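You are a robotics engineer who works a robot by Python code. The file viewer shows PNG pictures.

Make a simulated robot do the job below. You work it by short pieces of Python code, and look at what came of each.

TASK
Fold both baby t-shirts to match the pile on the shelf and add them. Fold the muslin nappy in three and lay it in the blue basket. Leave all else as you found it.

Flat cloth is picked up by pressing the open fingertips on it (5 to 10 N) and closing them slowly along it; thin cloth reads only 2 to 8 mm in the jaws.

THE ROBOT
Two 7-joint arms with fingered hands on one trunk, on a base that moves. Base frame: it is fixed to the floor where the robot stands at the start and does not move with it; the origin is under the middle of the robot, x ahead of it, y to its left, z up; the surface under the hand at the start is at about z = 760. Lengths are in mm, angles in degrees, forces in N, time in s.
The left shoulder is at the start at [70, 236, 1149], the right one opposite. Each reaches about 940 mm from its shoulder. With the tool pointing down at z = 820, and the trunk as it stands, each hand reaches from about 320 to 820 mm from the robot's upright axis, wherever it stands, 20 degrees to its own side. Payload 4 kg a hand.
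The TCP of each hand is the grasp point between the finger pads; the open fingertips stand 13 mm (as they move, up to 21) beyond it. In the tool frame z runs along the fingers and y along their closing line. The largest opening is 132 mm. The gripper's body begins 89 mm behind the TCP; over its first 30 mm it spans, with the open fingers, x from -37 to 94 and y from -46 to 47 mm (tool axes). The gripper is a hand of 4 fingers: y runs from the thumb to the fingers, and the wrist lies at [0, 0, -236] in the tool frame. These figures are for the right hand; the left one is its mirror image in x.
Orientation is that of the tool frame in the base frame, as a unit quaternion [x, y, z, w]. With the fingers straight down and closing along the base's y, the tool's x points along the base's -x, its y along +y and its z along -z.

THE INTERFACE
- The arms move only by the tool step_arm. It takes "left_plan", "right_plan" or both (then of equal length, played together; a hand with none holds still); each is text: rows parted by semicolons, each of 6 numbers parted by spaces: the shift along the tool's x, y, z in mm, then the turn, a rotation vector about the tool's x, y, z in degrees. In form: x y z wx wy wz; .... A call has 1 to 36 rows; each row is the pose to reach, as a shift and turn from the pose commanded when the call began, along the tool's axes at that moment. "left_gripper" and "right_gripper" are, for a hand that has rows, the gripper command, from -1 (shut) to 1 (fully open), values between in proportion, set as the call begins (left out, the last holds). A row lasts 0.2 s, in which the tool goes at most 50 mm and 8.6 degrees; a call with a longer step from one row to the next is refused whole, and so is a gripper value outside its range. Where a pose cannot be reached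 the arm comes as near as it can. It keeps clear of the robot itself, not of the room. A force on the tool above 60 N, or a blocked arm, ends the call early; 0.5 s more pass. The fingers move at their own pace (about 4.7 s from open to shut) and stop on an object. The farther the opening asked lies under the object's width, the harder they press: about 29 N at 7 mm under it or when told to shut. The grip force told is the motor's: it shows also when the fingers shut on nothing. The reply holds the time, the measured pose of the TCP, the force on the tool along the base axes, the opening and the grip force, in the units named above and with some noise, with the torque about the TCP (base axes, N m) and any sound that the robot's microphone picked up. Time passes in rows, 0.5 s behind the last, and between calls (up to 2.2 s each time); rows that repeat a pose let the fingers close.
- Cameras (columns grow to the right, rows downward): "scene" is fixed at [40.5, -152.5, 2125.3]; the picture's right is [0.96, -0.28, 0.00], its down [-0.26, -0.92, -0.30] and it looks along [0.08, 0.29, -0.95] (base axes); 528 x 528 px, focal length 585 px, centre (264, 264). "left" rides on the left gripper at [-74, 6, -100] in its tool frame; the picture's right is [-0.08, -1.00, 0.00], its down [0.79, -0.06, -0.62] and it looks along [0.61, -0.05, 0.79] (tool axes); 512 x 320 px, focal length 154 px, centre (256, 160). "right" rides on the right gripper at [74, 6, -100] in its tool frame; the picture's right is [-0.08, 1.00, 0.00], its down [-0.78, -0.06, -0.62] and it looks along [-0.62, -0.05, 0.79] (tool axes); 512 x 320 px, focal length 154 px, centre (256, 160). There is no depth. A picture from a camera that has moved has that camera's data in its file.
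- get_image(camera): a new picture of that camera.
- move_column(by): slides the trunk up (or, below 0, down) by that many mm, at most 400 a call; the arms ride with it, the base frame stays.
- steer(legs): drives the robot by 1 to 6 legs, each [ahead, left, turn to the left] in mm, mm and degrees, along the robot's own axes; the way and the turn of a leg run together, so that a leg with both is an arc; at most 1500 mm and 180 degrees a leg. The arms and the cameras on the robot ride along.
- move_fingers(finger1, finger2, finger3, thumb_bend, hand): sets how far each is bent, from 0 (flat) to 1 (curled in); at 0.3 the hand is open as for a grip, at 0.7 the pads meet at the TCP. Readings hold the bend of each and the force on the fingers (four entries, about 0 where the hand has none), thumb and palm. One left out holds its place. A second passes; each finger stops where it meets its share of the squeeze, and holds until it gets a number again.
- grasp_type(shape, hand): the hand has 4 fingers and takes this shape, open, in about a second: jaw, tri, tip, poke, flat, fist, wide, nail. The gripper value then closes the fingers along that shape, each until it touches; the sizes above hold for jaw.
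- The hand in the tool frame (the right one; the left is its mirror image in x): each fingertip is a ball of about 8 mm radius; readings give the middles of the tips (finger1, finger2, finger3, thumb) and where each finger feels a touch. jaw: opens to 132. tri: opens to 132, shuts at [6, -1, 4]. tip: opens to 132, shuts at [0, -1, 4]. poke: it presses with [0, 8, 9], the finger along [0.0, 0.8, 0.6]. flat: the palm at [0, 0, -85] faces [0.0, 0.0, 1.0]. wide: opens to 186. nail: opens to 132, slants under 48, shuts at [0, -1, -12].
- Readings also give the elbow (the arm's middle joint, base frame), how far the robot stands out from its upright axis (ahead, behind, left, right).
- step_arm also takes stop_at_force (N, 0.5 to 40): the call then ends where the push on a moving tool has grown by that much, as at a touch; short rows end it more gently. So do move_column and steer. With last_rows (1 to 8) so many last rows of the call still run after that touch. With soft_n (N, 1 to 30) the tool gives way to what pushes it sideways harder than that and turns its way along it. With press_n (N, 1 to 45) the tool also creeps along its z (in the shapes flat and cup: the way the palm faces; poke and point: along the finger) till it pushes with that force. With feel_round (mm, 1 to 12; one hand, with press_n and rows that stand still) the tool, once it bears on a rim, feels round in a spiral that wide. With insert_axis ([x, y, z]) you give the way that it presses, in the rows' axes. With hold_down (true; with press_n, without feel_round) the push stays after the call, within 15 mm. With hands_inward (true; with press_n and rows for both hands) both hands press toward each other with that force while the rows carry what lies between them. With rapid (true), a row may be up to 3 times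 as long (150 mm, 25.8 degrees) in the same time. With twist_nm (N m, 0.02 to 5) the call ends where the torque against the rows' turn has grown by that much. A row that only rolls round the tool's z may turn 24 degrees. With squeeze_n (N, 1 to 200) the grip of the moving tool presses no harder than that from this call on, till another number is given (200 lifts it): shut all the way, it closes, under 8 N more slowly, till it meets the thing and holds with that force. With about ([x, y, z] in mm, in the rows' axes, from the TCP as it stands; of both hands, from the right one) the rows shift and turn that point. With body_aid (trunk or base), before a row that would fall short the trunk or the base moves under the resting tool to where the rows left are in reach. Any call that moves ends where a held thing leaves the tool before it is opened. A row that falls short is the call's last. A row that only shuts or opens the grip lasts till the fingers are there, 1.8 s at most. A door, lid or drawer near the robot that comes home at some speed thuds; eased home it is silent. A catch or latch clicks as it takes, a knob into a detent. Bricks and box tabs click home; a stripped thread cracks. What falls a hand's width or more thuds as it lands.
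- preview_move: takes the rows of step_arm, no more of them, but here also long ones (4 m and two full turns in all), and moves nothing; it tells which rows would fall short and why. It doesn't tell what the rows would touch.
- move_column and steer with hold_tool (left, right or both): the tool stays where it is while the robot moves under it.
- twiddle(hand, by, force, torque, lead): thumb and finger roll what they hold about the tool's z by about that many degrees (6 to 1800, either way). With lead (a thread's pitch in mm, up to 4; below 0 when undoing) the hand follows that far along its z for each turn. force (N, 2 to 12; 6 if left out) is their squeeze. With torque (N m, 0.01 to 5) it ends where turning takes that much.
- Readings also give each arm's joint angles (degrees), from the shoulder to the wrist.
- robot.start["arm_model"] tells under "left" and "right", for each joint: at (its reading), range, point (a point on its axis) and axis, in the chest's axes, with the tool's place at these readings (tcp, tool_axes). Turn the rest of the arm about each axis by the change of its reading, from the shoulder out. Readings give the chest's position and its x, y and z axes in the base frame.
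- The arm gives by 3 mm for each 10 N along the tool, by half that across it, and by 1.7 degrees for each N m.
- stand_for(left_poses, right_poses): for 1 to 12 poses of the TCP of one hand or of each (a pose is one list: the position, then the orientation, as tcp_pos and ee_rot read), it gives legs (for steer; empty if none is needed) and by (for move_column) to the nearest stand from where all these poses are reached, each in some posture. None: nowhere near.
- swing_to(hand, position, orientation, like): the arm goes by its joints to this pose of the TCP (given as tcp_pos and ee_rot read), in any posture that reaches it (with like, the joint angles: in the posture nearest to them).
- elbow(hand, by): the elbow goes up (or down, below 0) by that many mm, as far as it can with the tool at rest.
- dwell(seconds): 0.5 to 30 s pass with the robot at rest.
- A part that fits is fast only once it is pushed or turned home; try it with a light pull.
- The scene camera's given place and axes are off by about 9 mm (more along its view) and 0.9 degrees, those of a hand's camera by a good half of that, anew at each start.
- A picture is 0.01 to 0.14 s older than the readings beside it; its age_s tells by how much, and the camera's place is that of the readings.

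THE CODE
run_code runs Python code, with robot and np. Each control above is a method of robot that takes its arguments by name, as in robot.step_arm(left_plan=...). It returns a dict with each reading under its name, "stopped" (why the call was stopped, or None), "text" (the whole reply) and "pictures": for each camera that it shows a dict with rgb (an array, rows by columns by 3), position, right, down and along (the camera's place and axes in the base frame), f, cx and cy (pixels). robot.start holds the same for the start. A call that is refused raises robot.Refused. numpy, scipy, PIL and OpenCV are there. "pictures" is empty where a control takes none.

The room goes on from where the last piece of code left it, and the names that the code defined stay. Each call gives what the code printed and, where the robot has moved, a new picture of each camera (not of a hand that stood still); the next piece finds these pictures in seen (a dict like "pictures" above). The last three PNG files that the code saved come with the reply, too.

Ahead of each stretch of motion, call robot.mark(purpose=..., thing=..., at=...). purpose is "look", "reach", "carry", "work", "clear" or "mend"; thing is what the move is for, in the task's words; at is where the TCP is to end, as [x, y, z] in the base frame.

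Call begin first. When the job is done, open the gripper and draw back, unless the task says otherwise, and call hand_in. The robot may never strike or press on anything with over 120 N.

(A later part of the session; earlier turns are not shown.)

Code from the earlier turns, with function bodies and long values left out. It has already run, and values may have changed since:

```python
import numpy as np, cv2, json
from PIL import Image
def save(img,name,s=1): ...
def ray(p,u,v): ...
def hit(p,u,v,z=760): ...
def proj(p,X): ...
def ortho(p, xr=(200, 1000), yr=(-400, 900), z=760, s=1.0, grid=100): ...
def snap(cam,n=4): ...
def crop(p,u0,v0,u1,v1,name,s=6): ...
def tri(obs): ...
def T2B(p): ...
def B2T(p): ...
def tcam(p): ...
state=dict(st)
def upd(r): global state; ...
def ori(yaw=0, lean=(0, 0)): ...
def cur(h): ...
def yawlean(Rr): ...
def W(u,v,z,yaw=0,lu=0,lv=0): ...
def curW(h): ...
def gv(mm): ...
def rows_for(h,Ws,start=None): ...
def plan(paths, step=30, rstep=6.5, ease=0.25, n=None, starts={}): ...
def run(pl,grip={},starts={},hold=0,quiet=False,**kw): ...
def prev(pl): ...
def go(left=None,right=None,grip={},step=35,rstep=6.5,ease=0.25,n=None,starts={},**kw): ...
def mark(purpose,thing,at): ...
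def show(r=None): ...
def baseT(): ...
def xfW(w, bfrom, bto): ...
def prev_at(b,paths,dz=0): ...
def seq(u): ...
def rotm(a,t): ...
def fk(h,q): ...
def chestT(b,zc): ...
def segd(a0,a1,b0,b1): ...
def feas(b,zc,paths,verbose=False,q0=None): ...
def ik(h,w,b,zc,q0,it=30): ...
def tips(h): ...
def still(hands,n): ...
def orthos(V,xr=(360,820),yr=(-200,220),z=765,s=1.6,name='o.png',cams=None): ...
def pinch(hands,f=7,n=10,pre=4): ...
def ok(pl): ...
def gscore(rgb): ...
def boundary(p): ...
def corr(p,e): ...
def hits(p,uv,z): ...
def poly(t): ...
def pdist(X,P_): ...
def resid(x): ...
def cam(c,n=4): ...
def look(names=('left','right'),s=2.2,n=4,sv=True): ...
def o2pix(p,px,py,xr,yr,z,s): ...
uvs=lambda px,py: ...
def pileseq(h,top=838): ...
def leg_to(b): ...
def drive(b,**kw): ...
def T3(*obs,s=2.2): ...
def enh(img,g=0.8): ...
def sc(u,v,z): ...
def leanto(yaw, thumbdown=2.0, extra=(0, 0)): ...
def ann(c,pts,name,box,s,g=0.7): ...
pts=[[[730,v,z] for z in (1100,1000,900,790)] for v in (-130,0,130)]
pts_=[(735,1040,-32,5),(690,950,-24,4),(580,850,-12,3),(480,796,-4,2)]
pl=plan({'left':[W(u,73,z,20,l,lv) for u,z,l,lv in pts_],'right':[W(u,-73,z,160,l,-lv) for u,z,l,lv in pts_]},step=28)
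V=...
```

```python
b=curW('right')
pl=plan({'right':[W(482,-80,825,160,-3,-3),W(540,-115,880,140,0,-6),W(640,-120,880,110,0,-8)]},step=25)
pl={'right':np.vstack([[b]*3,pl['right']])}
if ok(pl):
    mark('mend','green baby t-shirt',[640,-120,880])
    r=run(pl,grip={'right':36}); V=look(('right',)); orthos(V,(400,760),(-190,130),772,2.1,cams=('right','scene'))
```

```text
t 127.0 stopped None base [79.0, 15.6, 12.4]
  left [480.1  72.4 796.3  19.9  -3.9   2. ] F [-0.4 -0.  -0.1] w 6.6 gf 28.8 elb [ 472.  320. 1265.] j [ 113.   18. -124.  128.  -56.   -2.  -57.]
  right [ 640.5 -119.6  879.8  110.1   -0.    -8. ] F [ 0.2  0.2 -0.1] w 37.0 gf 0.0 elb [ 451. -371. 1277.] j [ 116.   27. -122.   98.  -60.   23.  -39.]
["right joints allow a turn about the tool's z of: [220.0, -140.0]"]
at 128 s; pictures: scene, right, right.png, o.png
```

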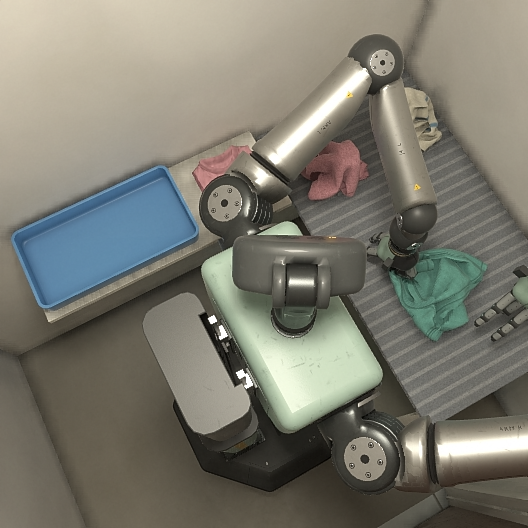

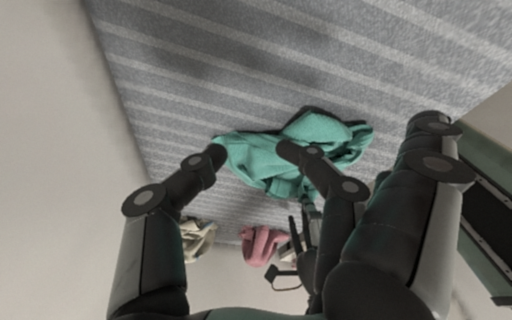

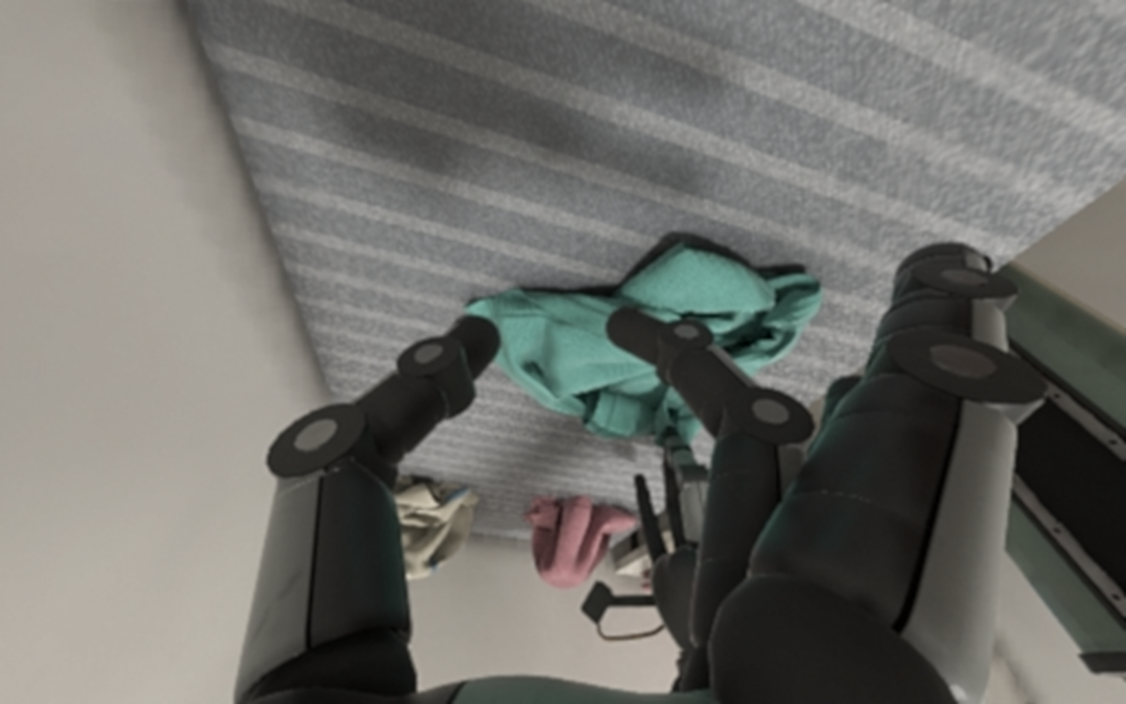

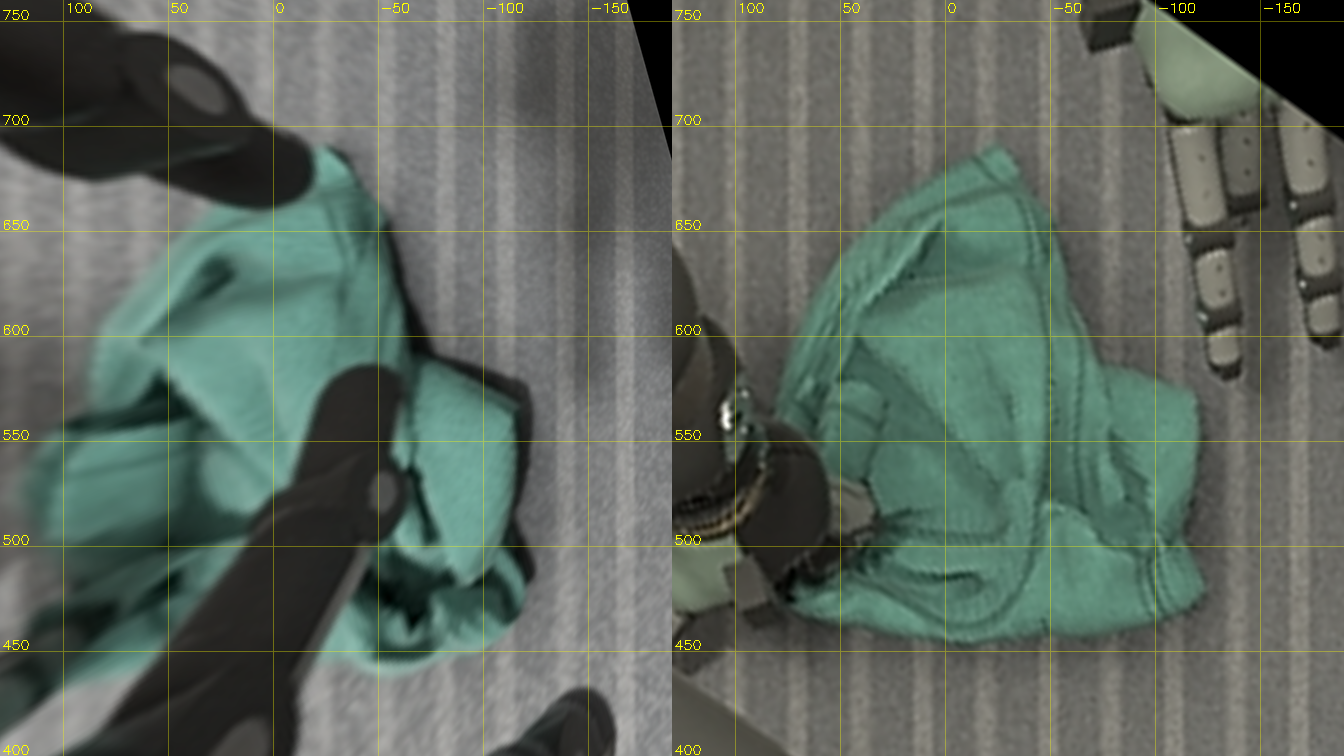

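```python
V=look(sv=False,n=10)
def clahe(img,c=3):
    lab=cv2.cvtColor(img,cv2.COLOR_RGB2LAB); lab[...,0]=cv2.createCLAHE(c,(3,3)).apply(lab[...,0]); return cv2.cvtColor(lab,cv2.COLOR_LAB2RGB)
def zoom(c,box,name,s=7,cl=2.5):
    u0,v0,u1,v1=box; save(clahe(np.ascontiguousarray(V[c]['rgb'][v0:v1,u0:u1]),cl),name,s)
zoom('right',(200,90,390,210),'c1.png',7)
save(clahe(ortho(V['scene'],(430,720),(-150,110),772,4,0)),'c2.png')
zoom('left',(240,0,512,210),'c3.png',4.5)
```

```text
at 128 s; pictures: c1.png, c2.png, c3.png
```

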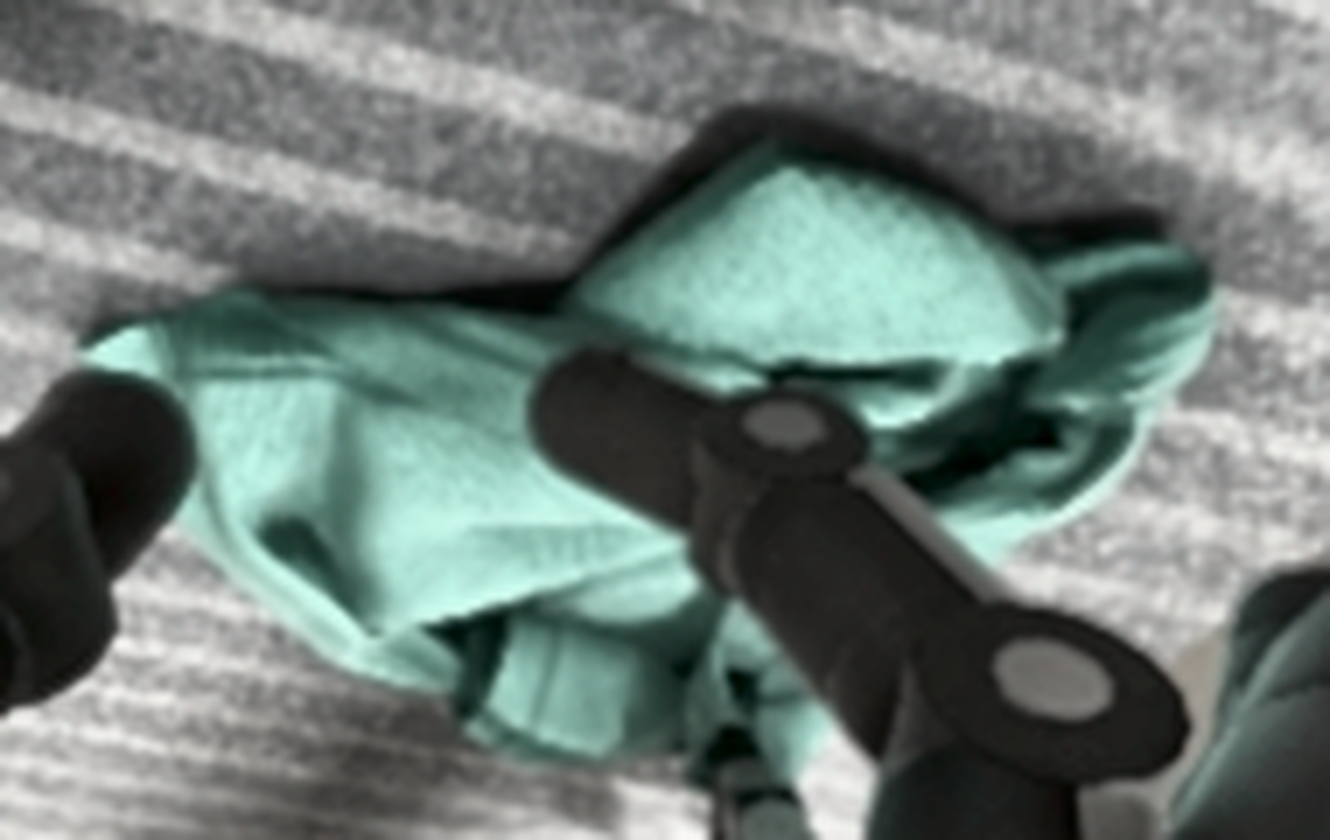

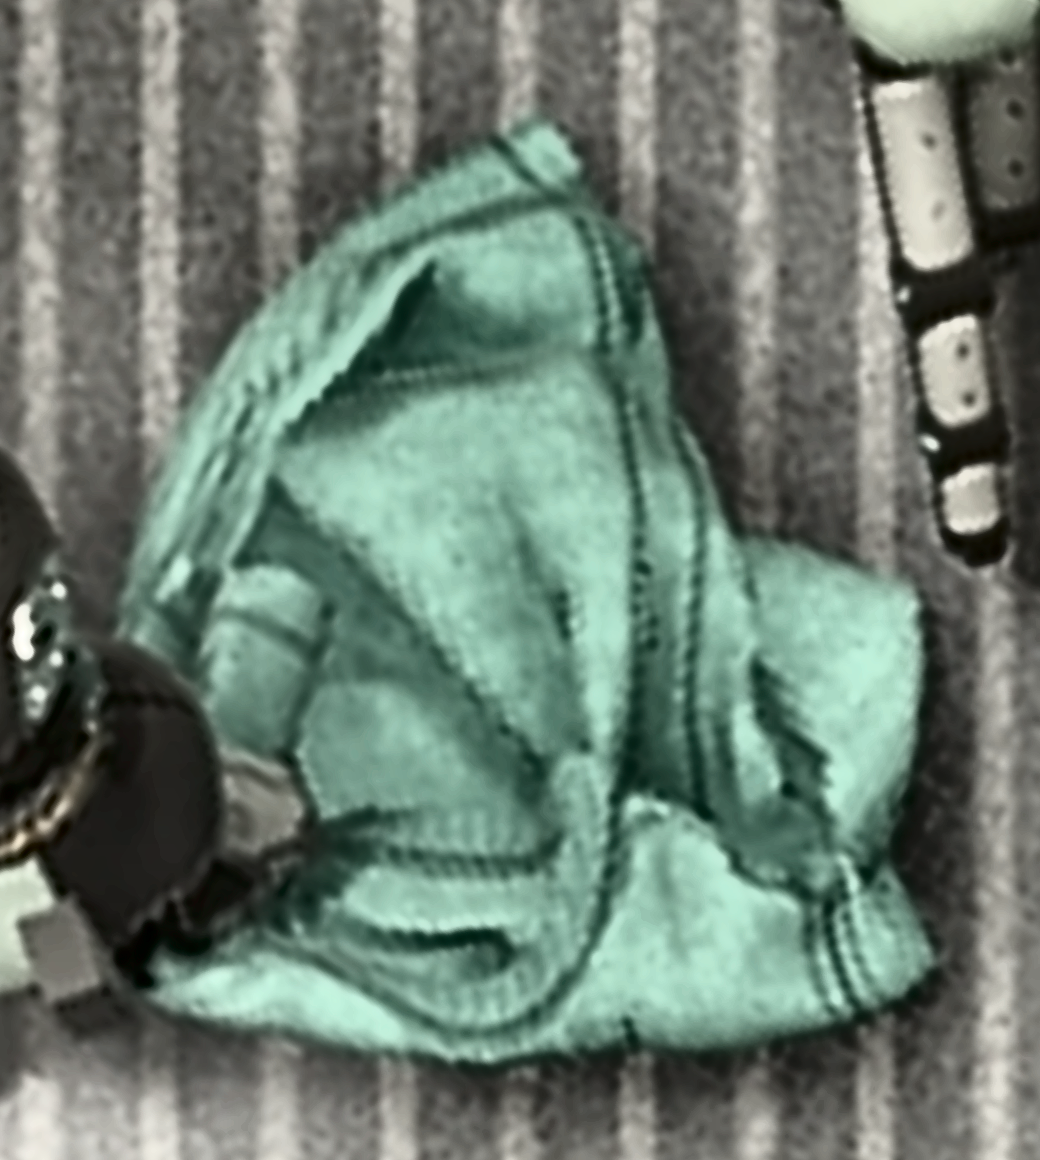

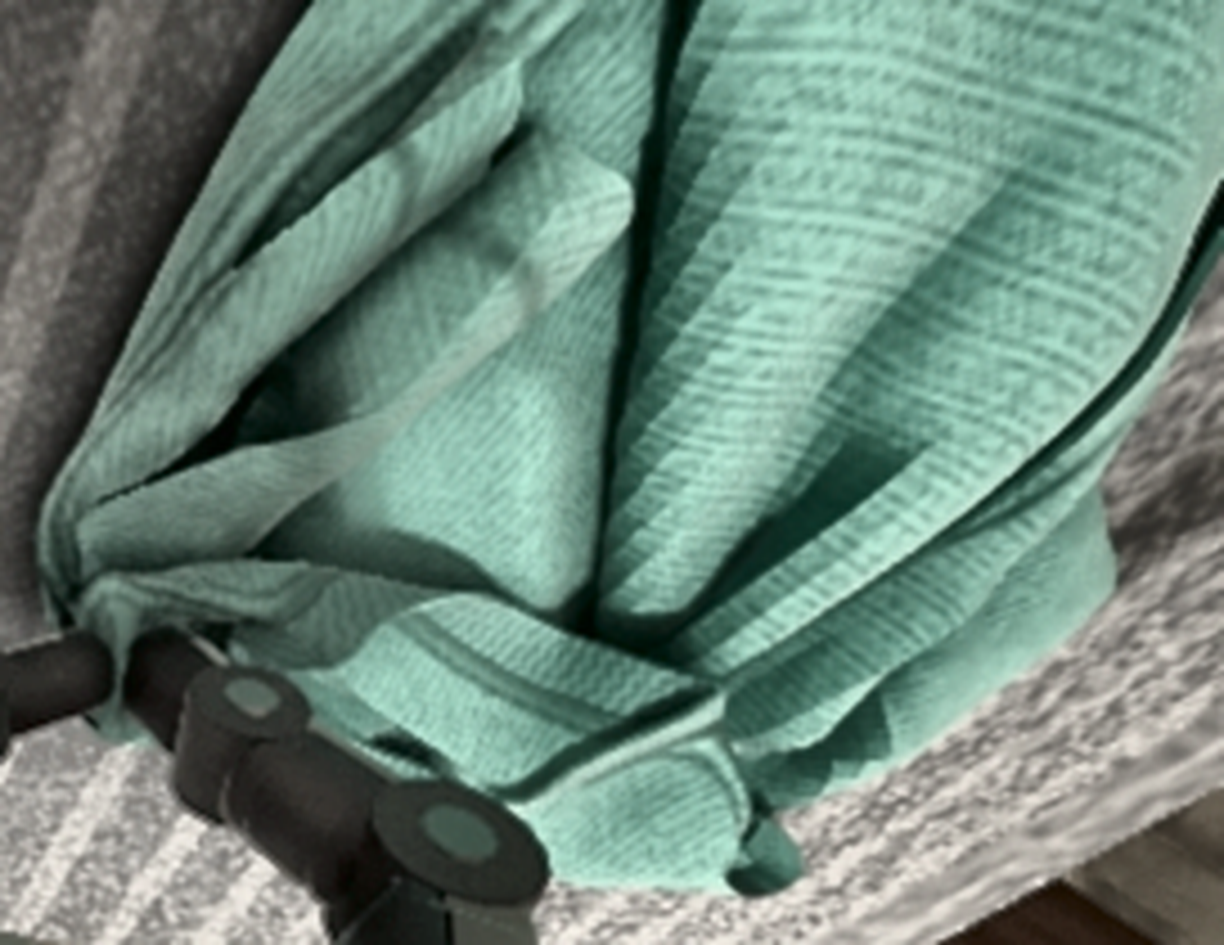

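```python
LS=[W(455,20,900,20,0,8),W(432,-120,1040,20,0,20),W(430,-225,1075,20,0,25),W(430,-60,930,20,0,12),W(428,100,790,20,0,0)]
RS=[W(715,0,900,0,-5,0),W(732,-90,1040,0,-12,0),W(730,-185,1075,0,-12,0),W(730,-20,930,0,-8,-12),W(732,142,790,0,-3,-22)]
print(feas(baseT(),1148.5,{'left':[curW('left')]+LS,'right':[W(664,-15,776,0)]+RS},True))
pl=plan({'right':[W(660,-50,850,50,0,-4),W(664,-15,800,0,0,-2),W(664,-15,786,0,0,-2)]},step=25,rstep=7)
if ok(pl):
    mark('mend','green baby t-shirt',[664,-15,778])
    r=run(pl,grip={'right':34}); V=look(('right',))
```

```text
0 left [ 110.   20. -121.  125.  -59.   -2.  -60.] err 0.0 0.0 marg 19.0 j 4 elb [ 468.  329. 1249.] wr [ 464.   81. 1032.]
0 right [ 101.    2. -122.   72.  -63.   19.   72.] err 0.1 0.0 marg 21.0 j 5 elb [ 494. -222. 1197.] wr [ 664.  -15. 1012.]
   arm dist 211
1 left [ 123.   20. -113.  128.  -55.   15.  -52.] err 0.0 0.0 marg 16.0 j 4 elb [ 436.  328. 1320.] wr [ 455.   53. 1134.]
1 right [ 114.   -3. -126.   66.  -63.   32.   71.] err 0.0 0.0 marg 20.0 j 2 elb [ 472. -192. 1273.] wr [ 694.    0. 1136.]
   arm dist 207
2 left [132.  12. -98. 118. -49.  28. -40.] err 0.0 0.0 marg 26.0 j 4 elb [ 407.  278. 1377.] wr [ 432.  -39. 1262.]
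2 right [ 131.    8. -128.   75.  -65.   36.   65.] err 0.0 0.0 marg 19.0 j 3 elb [ 424. -262. 1362.] wr [ 683.  -90. 1271.]
   arm dist 191
3 left [133.  -0. -95. 103. -46.  29. -37.] err 0.0 0.0 marg 23.0 j 2 elb [ 405.  202. 1382.] wr [ 430. -125. 1289.]
3 right [ 136.   18. -131.   77.  -68.   37.   55.] err 0.0 0.0 marg 16.0 j 3 elb [ 400. -321. 1376.] wr [ 681. -185. 1306.]
   arm dist 174
4 left [ 125.   12. -107.  125.  -51.   17.  -42.] err 0.0 0.0 marg 19.0 j 4 elb [ 438.  275. 1338.] wr [ 430.  -11. 1161.]
4 right [ 115.   11. -119.   75.  -57.   27.   70.] err 0.0 0.0 marg 27.0 j 5 elb [ 470. -277. 1281.] wr [ 697.  -69. 1159.]
   arm dist 230
5 left [ 110.   22. -122.  132.  -60.   -2.  -56.] err 0.0 0.0 marg 12.0 j 4 elb [ 465.  342. 1244.] wr [ 428.  100. 1026.]
5 right [  92.  -10. -116.   44.  -50.   28.   66.] err 0.0 0.0 marg 13.0 j 2 elb [ 487. -149. 1146.] wr [ 720.   53. 1009.]
   arm dist 235
(np.float64(0.1), 12, 174)
Traceback (most recent call last):
  File "code53", line 8, in <module>
    r=run(pl,grip={'right':34}); V=look(('right',))
  File "code7", line 58, in run
    r=upd(robot.step_arm(**a,**kw))
          ~~~~~~~~~~~~~~^^^^^^^^^^
Refused: row 14 steps farther than a row can; nothing moved
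at 128 s; pictures: scene
```

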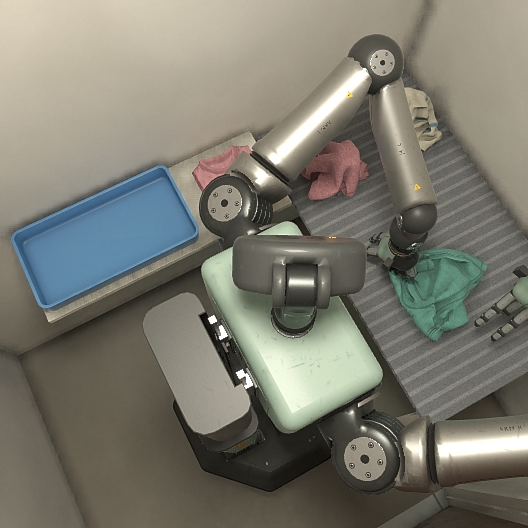

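```python
_plan=plan
def plan(paths,step=30,rstep=6.5,ease=0.25,n=None,starts={}):
    pl=_plan(paths,step,rstep,ease,n,starts)
    while True:
        bad=False
        for h,p in pl.items():
            q=np.vstack([starts.get(h,curW(h)),p]); Rs=[ori(w[3],w[4:]) for w in q]
            if np.linalg.norm(np.diff(q[:,:3],axis=0),axis=1).max()>47 or max(np.degrees((a.inv()*b).magnitude()) for a,b in zip(Rs[:-1],Rs[1:]))>8.3: bad=True
        if not bad: return pl
        pl=_plan(paths,step,rstep,ease,len(next(iter(pl.values())))+1,starts)
pl=plan({'right':[W(660,-50,850,50,0,-4),W(664,-15,786,0,0,-2)]},step=25,rstep=7.5,ease=0.15)
if ok(pl):
    mark('mend','green baby t-shirt',[664,-15,778])
    r=run(pl,grip={'right':34}); V=look(('right',))
```

```text
t 132.1 stopped None base [79.0, 15.6, 12.4]
  left [480.   72.8 796.5  19.9  -3.9   2.1] F [ 0.4  0.1 -0.2] w 6.6 gf 28.8 elb [ 472.  320. 1265.] j [ 113.   18. -124.  128.  -56.   -2.  -57.]
  right [664.1 -13.8 785.8  -0.1   0.   -2.1] F [0.3 0.3 0.1] w 34.6 gf 0.0 elb [ 503. -252. 1176.] j [  96.    8. -110.   75.  -71.   11.   69.]
["right joints allow a turn about the tool's z of: [110.0, -260.0]"]
at 133 s; pictures: scene, right, right.png
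```

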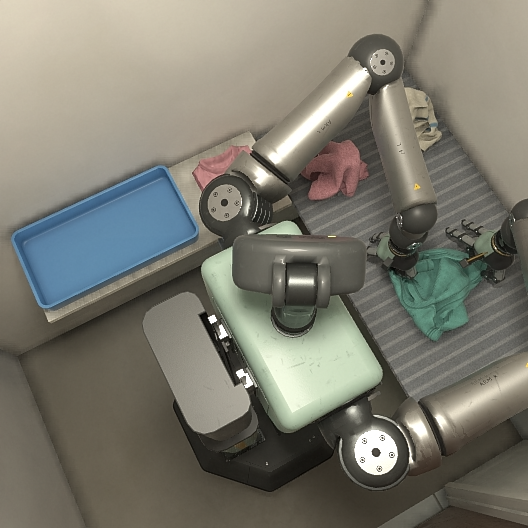

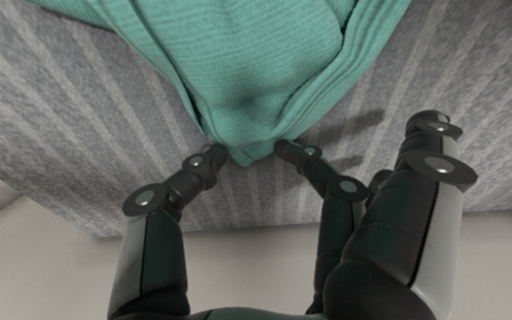

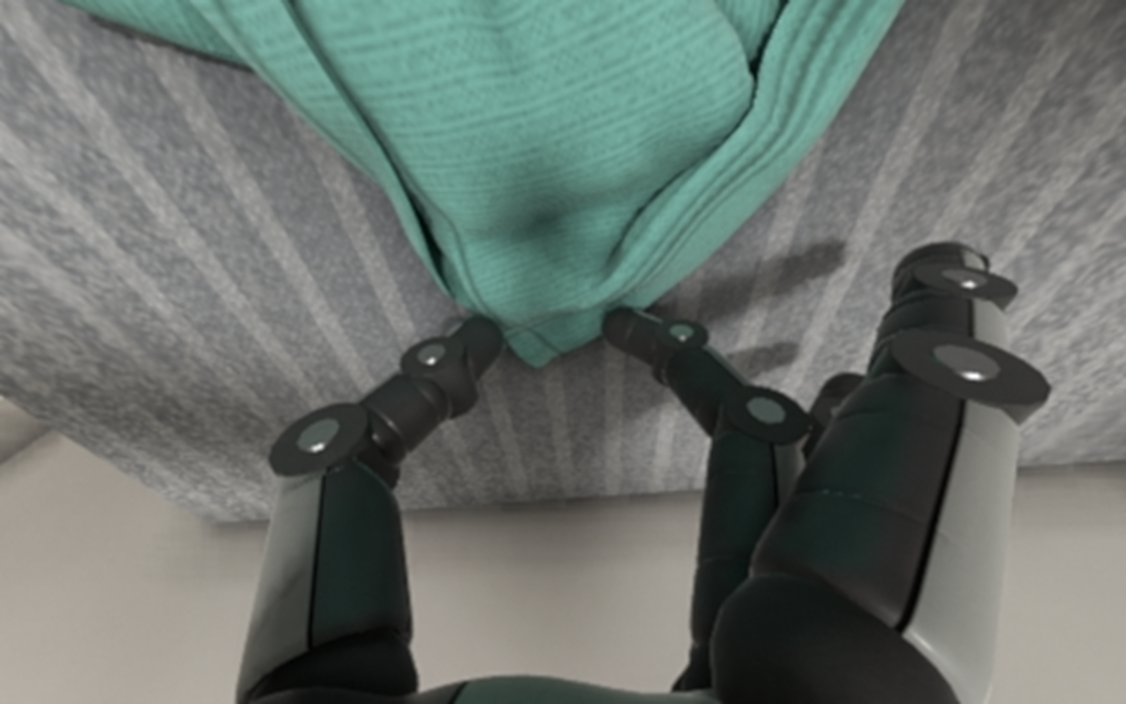

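```python
go(right=[W(660,-15,779,0,0,-2)],n=2,quiet=True)
r=pinch(['right'],f=6,n=8,pre=4)
print(state['right_fingertips'])
V=look(('right',))
```

```text
touch [('right', array([660.1, -15.6, 775.4]), 7.1)]
t 140.7 stopped None base [79.0, 15.6, 12.4]
  left [479.8  72.6 796.5  19.9  -3.9   2.1] F [ 0.5 -0.1 -0.4] w 6.6 gf 29.0 elb [ 473.  320. 1265.] j [ 113.   18. -124.  127.  -56.   -2.  -57.]
  right [660.2 -15.9 774.   -0.1   0.   -2. ] F [-0.4 -1.5  5.2] w 8.6 gf 28.7 elb [ 503. -253. 1169.] j [  95.    8. -110.   76.  -70.   10.   69.]
["right joints allow a turn about the tool's z of: [110.0, -260.0]"]
[[23.3, 79.9, 2.4], [0.2, -3.7, 1.8], [-23.2, 78.1, 4.1], [-0.1, -20.3, 1.8]]
at 142 s; pictures: scene, right, right.png
```

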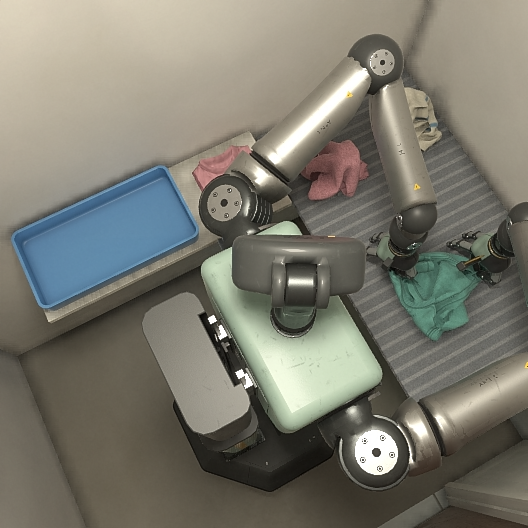

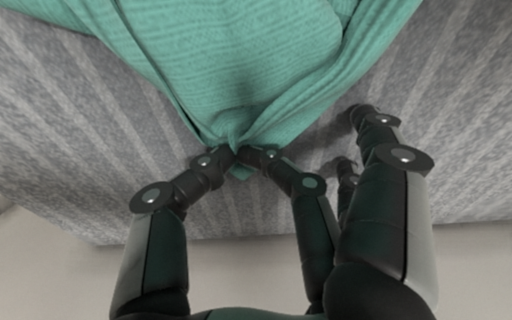

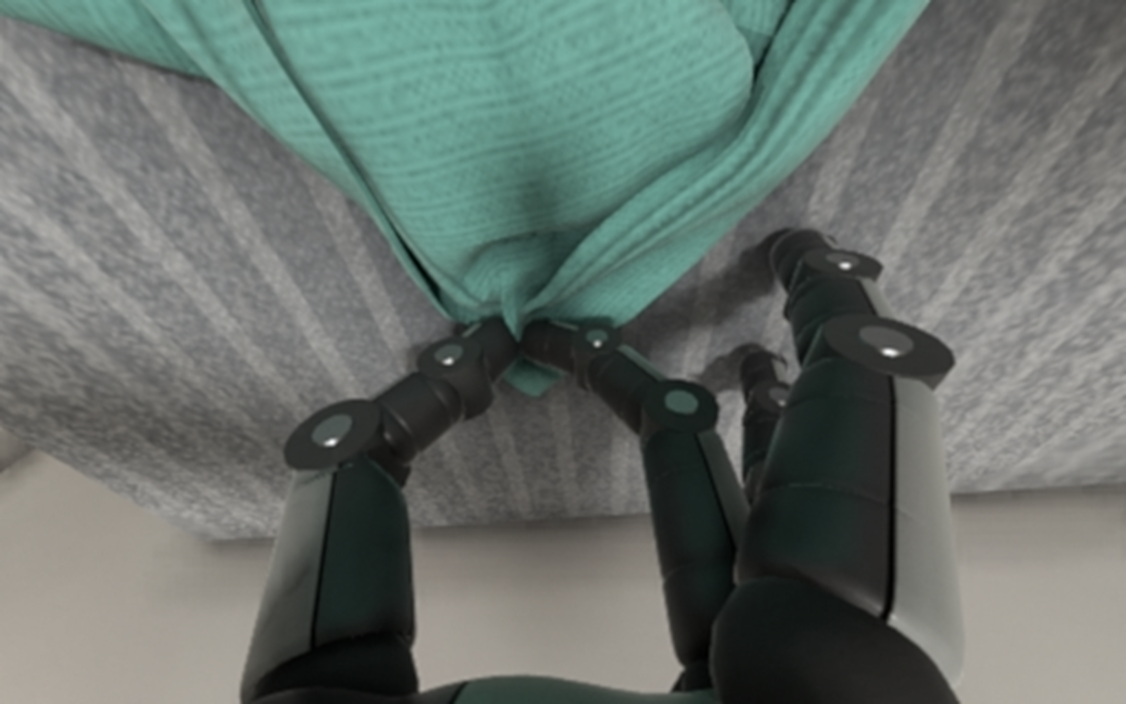

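```python
pl=plan({'left':[W(470,60,840,20,0,4),W(445,0,920,20,0,10)],'right':[W(675,-12,825,0,-2,-1),W(715,10,915,0,-6,0)]},step=20)
if ok(pl):
    mark('mend','green baby t-shirt',[715,10,915])
    r=run(pl); V=look(('left','right','scene')); print(state['right_fingertips'])
```

```text
t 144.6 stopped None base [79.0, 15.6, 12.4]
  left [445.8   0.4 919.9  20.2   0.1   9.8] F [ 1.4 -0.2  0. ] w 6.6 gf 28.7 elb [ 442.  324. 1326.] j [ 123.   20. -108.  130.  -56.   16.  -47.]
  right [713.3  11.1 913.2   0.3  -5.8  -0.1] F [-1.9 -0.1 -0.1] w 7.7 gf 29.0 elb [ 483. -202. 1263.] j [ 111.   -1. -114.   66.  -73.   24.   67.]
["left joints allow a turn about the tool's z of: [130.0, -220.0]", "right joints allow a turn about the tool's z of: [110.0, -260.0]"]
[[22.7, 76.9, 4.4], [-0.1, -5.9, 0.4], [-23.2, 78.1, 4.1], [-0.1, -20.3, 1.8]]
at 145 s; pictures: scene, right, left, left.png, right.png, scene.png
```

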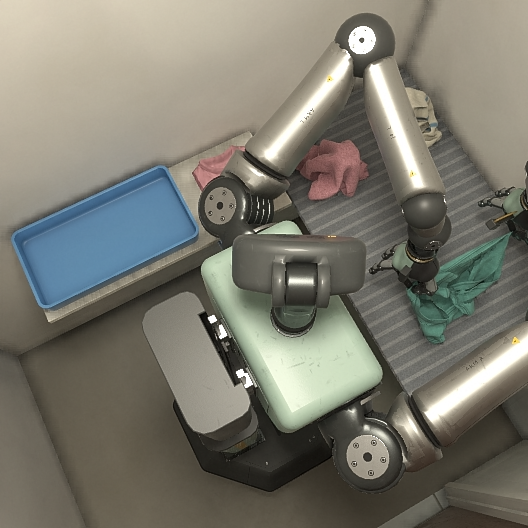

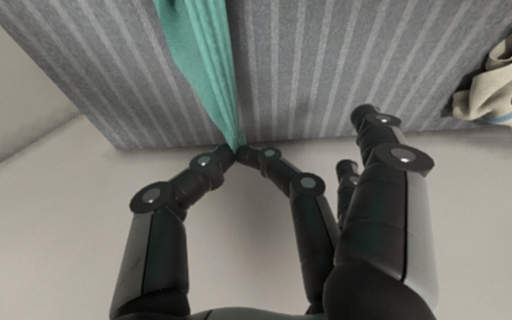

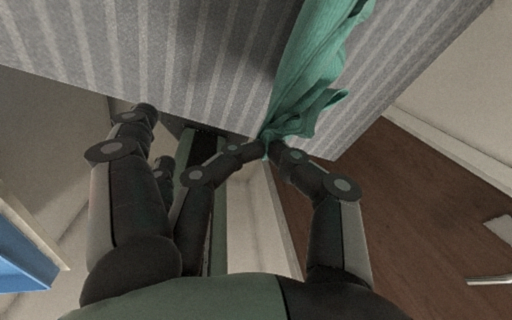

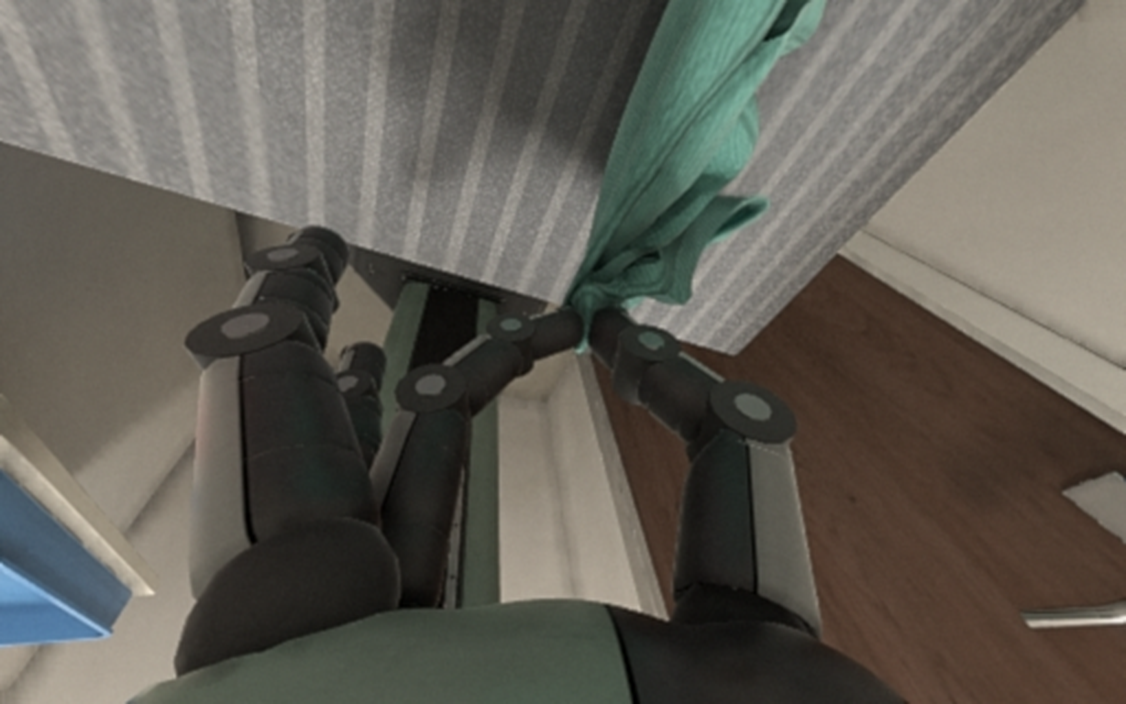

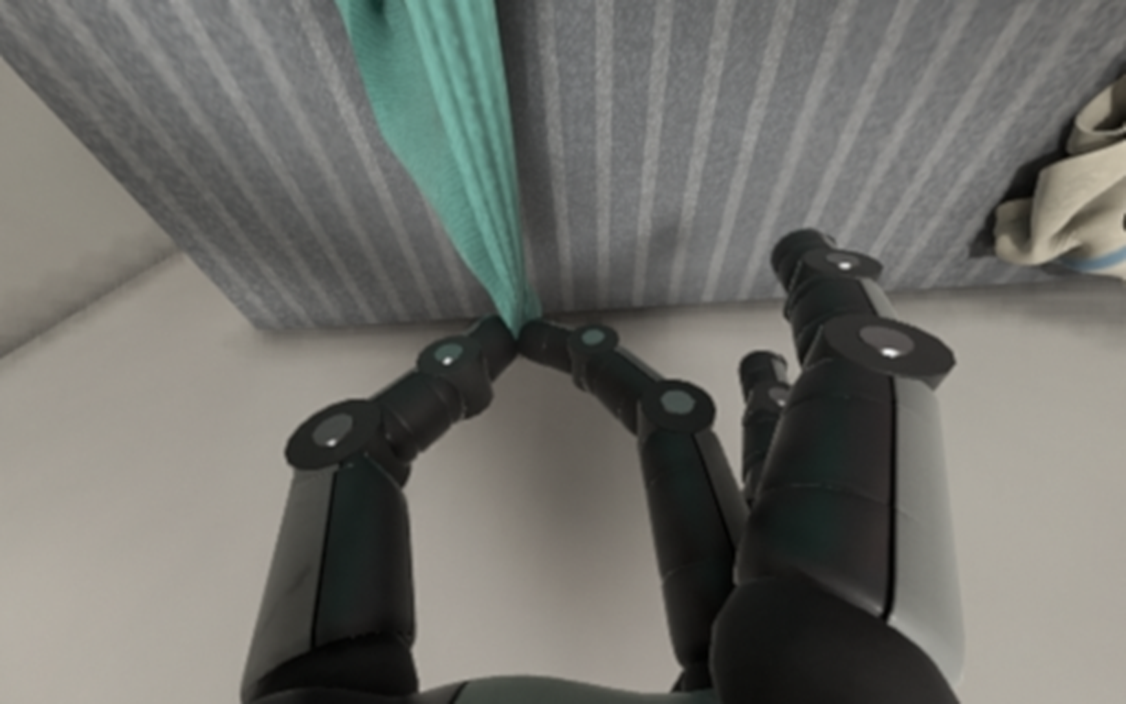

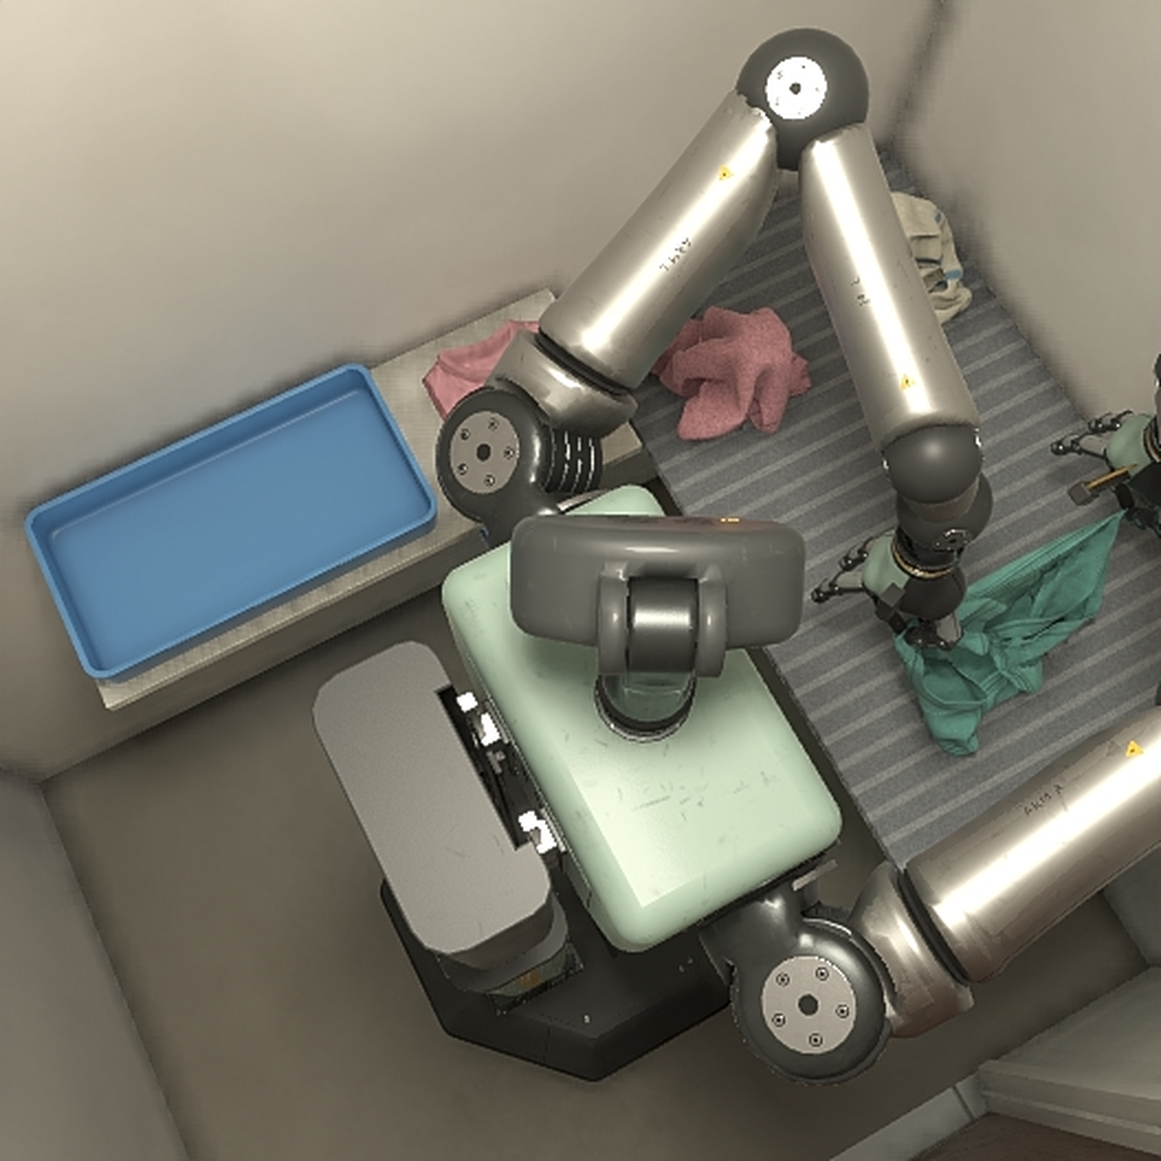

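```python
pl=plan({'left':[W(450,-120,1030,20,0,20),W(452,-215,1085,20,0,25)],'right':[W(710,-95,1030,0,-10,0),W(710,-185,1085,0,-10,0)]},step=25)
if ok(pl):
    mark('mend','green baby t-shirt',[710,-185,1085])
    r=run(pl); V=look(('left','right','scene'))
```

```text
t 149.5 stopped None base [79.0, 15.6, 12.4]
  left [ 450.6 -214.6 1085.3   19.8   -0.    25.1] F [-0.3 -0.3  0. ] w 6.6 gf 29.1 elb [ 421.  214. 1373.] j [130.   2. -92. 102. -52.  30. -41.]
  right [ 710.  -185.  1084.6    0.3  -10.3   -0.2] F [-0.5  0.2 -0.1] w 7.7 gf 29.3 elb [ 394. -336. 1382.] j [ 138.   21. -128.   82.  -72.   37.   55.]
["left joints allow a turn about the tool's z of: [160.0, -220.0]", "right joints allow a turn about the tool's z of: [120.0, -240.0]"]
at 150 s; pictures: scene, right, left, left.png, right.png, scene.png
```

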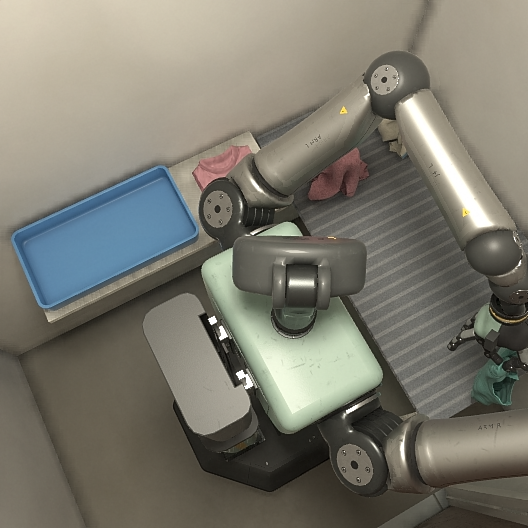

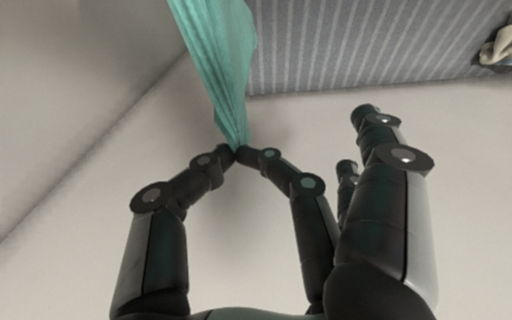

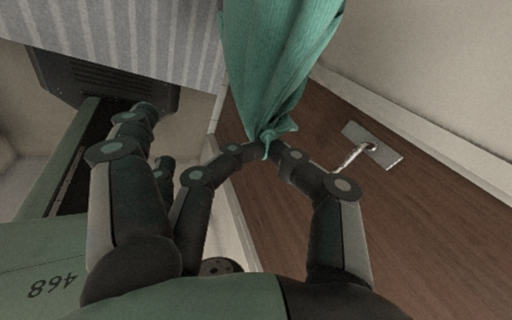

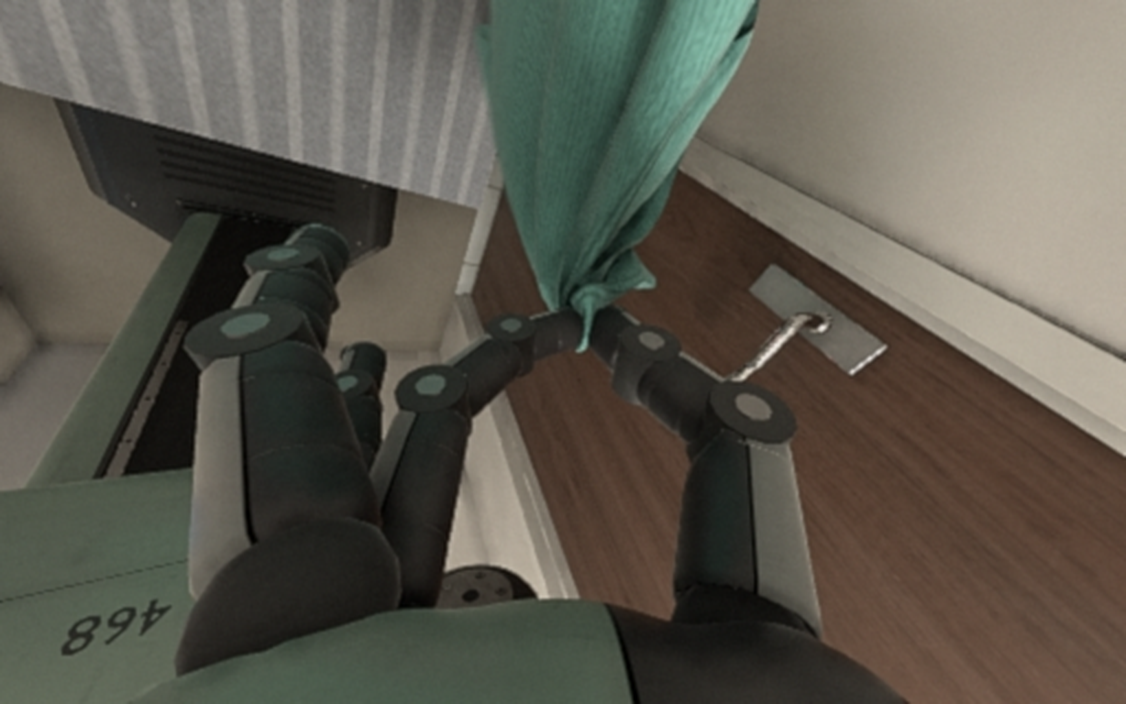

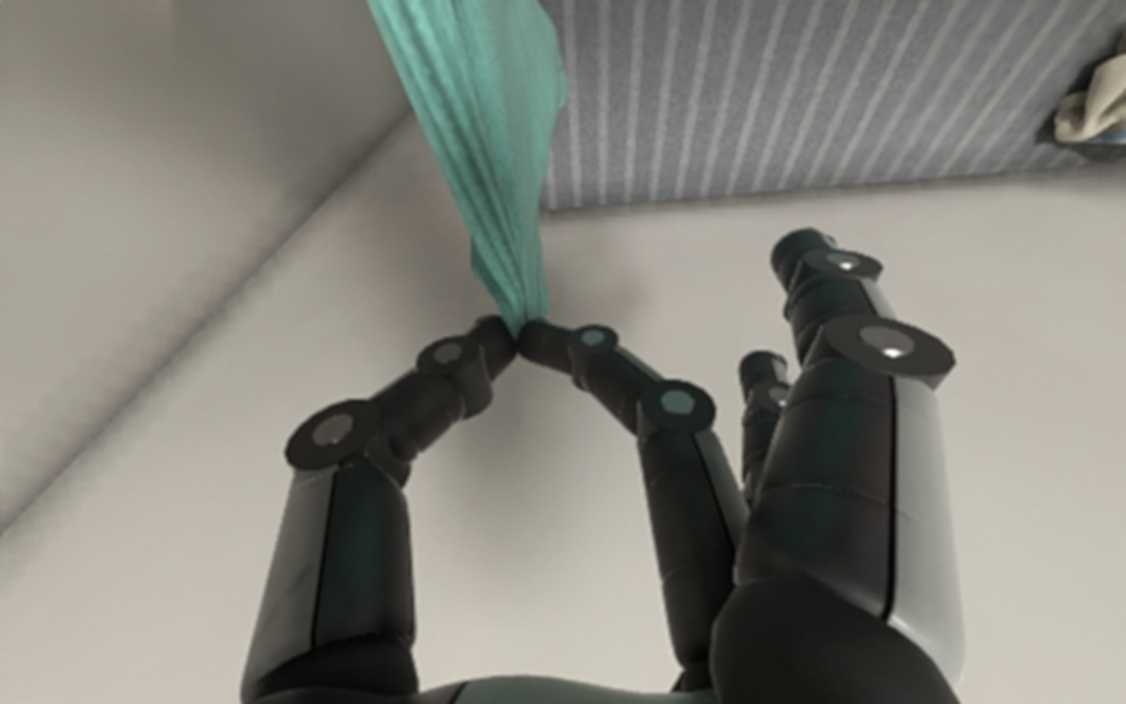

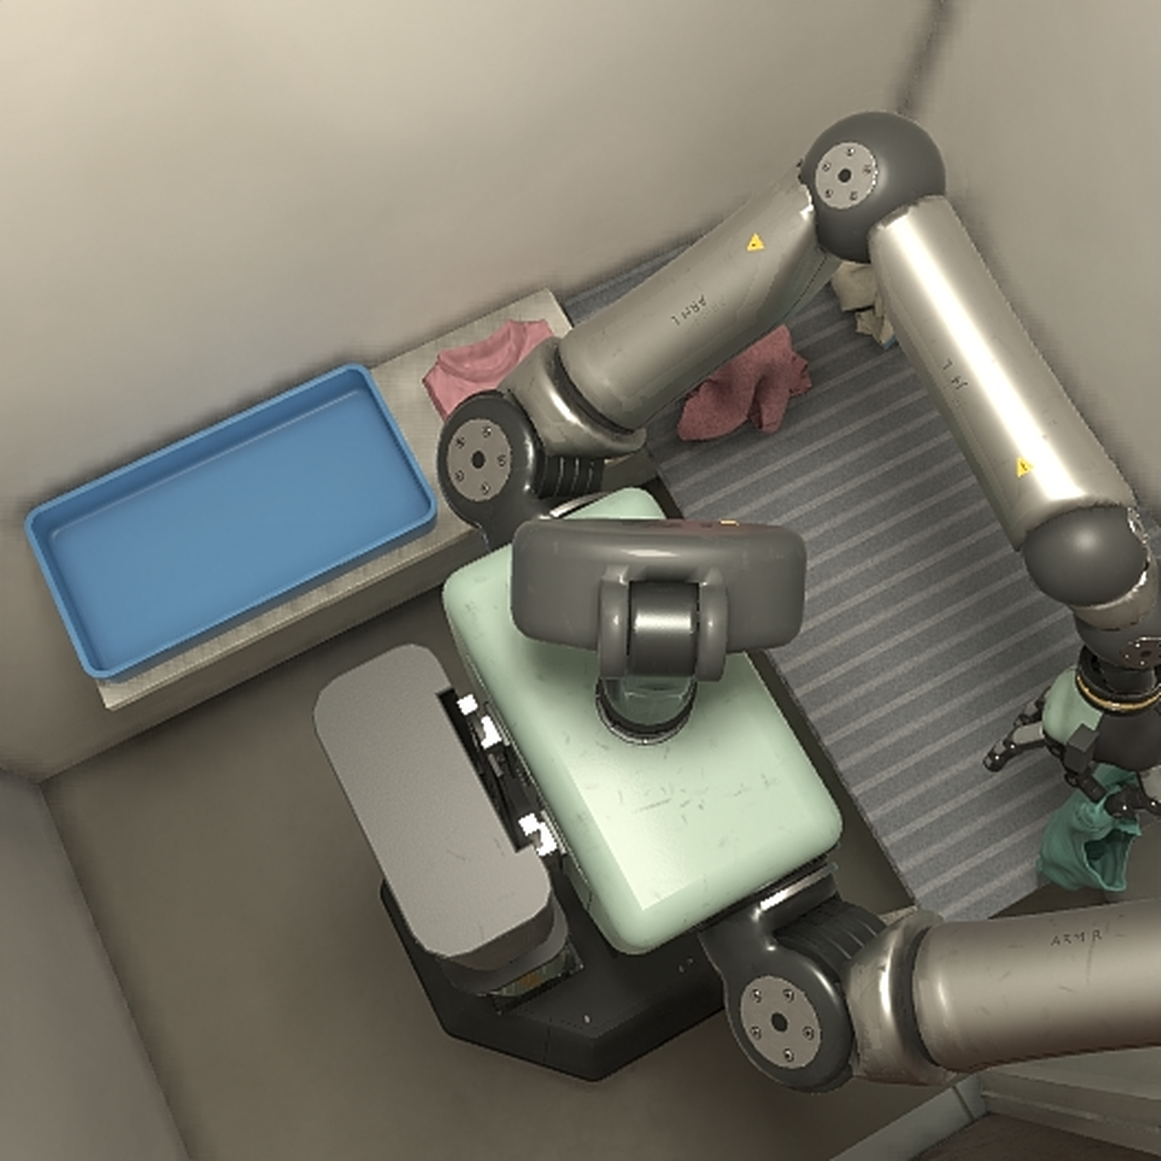

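```python
pl=plan({'left':[W(452,-170,1035,20,0,22),W(452,-50,925,20,0,12),W(452,60,825,20,0,3),W(452,110,792,20,0,0)],
         'right':[W(710,-135,1035,0,-9,-2),W(710,-12,925,0,-7,-11),W(710,100,825,0,-4,-19),W(710,150,792,0,-3,-22)]},step=26,ease=0.18)
if ok(pl):
    mark('mend','green baby t-shirt',[710,150,792])
    r=run(pl); V=look(('left','right')); orthos(V,(360,820),(-280,200),766,0.95)
```

```text
t 156.4 stopped None base [79.0, 15.6, 12.4]
  left [452.  109.1 792.   20.    0.1   0.4] F [ 0.5 -0.   0.4] w 6.6 gf 29.5 elb [ 465.  342. 1267.] j [ 114.   22. -127.  131.  -55.    0.  -58.]
  right [711.8 148.5 791.8  -0.2  -3.3 -21.9] F [-0.7 -0.5  0.1] w 7.0 gf 29.4 elb [ 498. -173. 1168.] j [  96.   -6. -118.   58.  -45.   23.   75.]
["left joints allow a turn about the tool's z of: [120.0, -230.0]", "right joints allow a turn about the tool's z of: [160.0, -270.0]"]
at 157 s; pictures: scene, right, left, left.png, right.png, o.png
```

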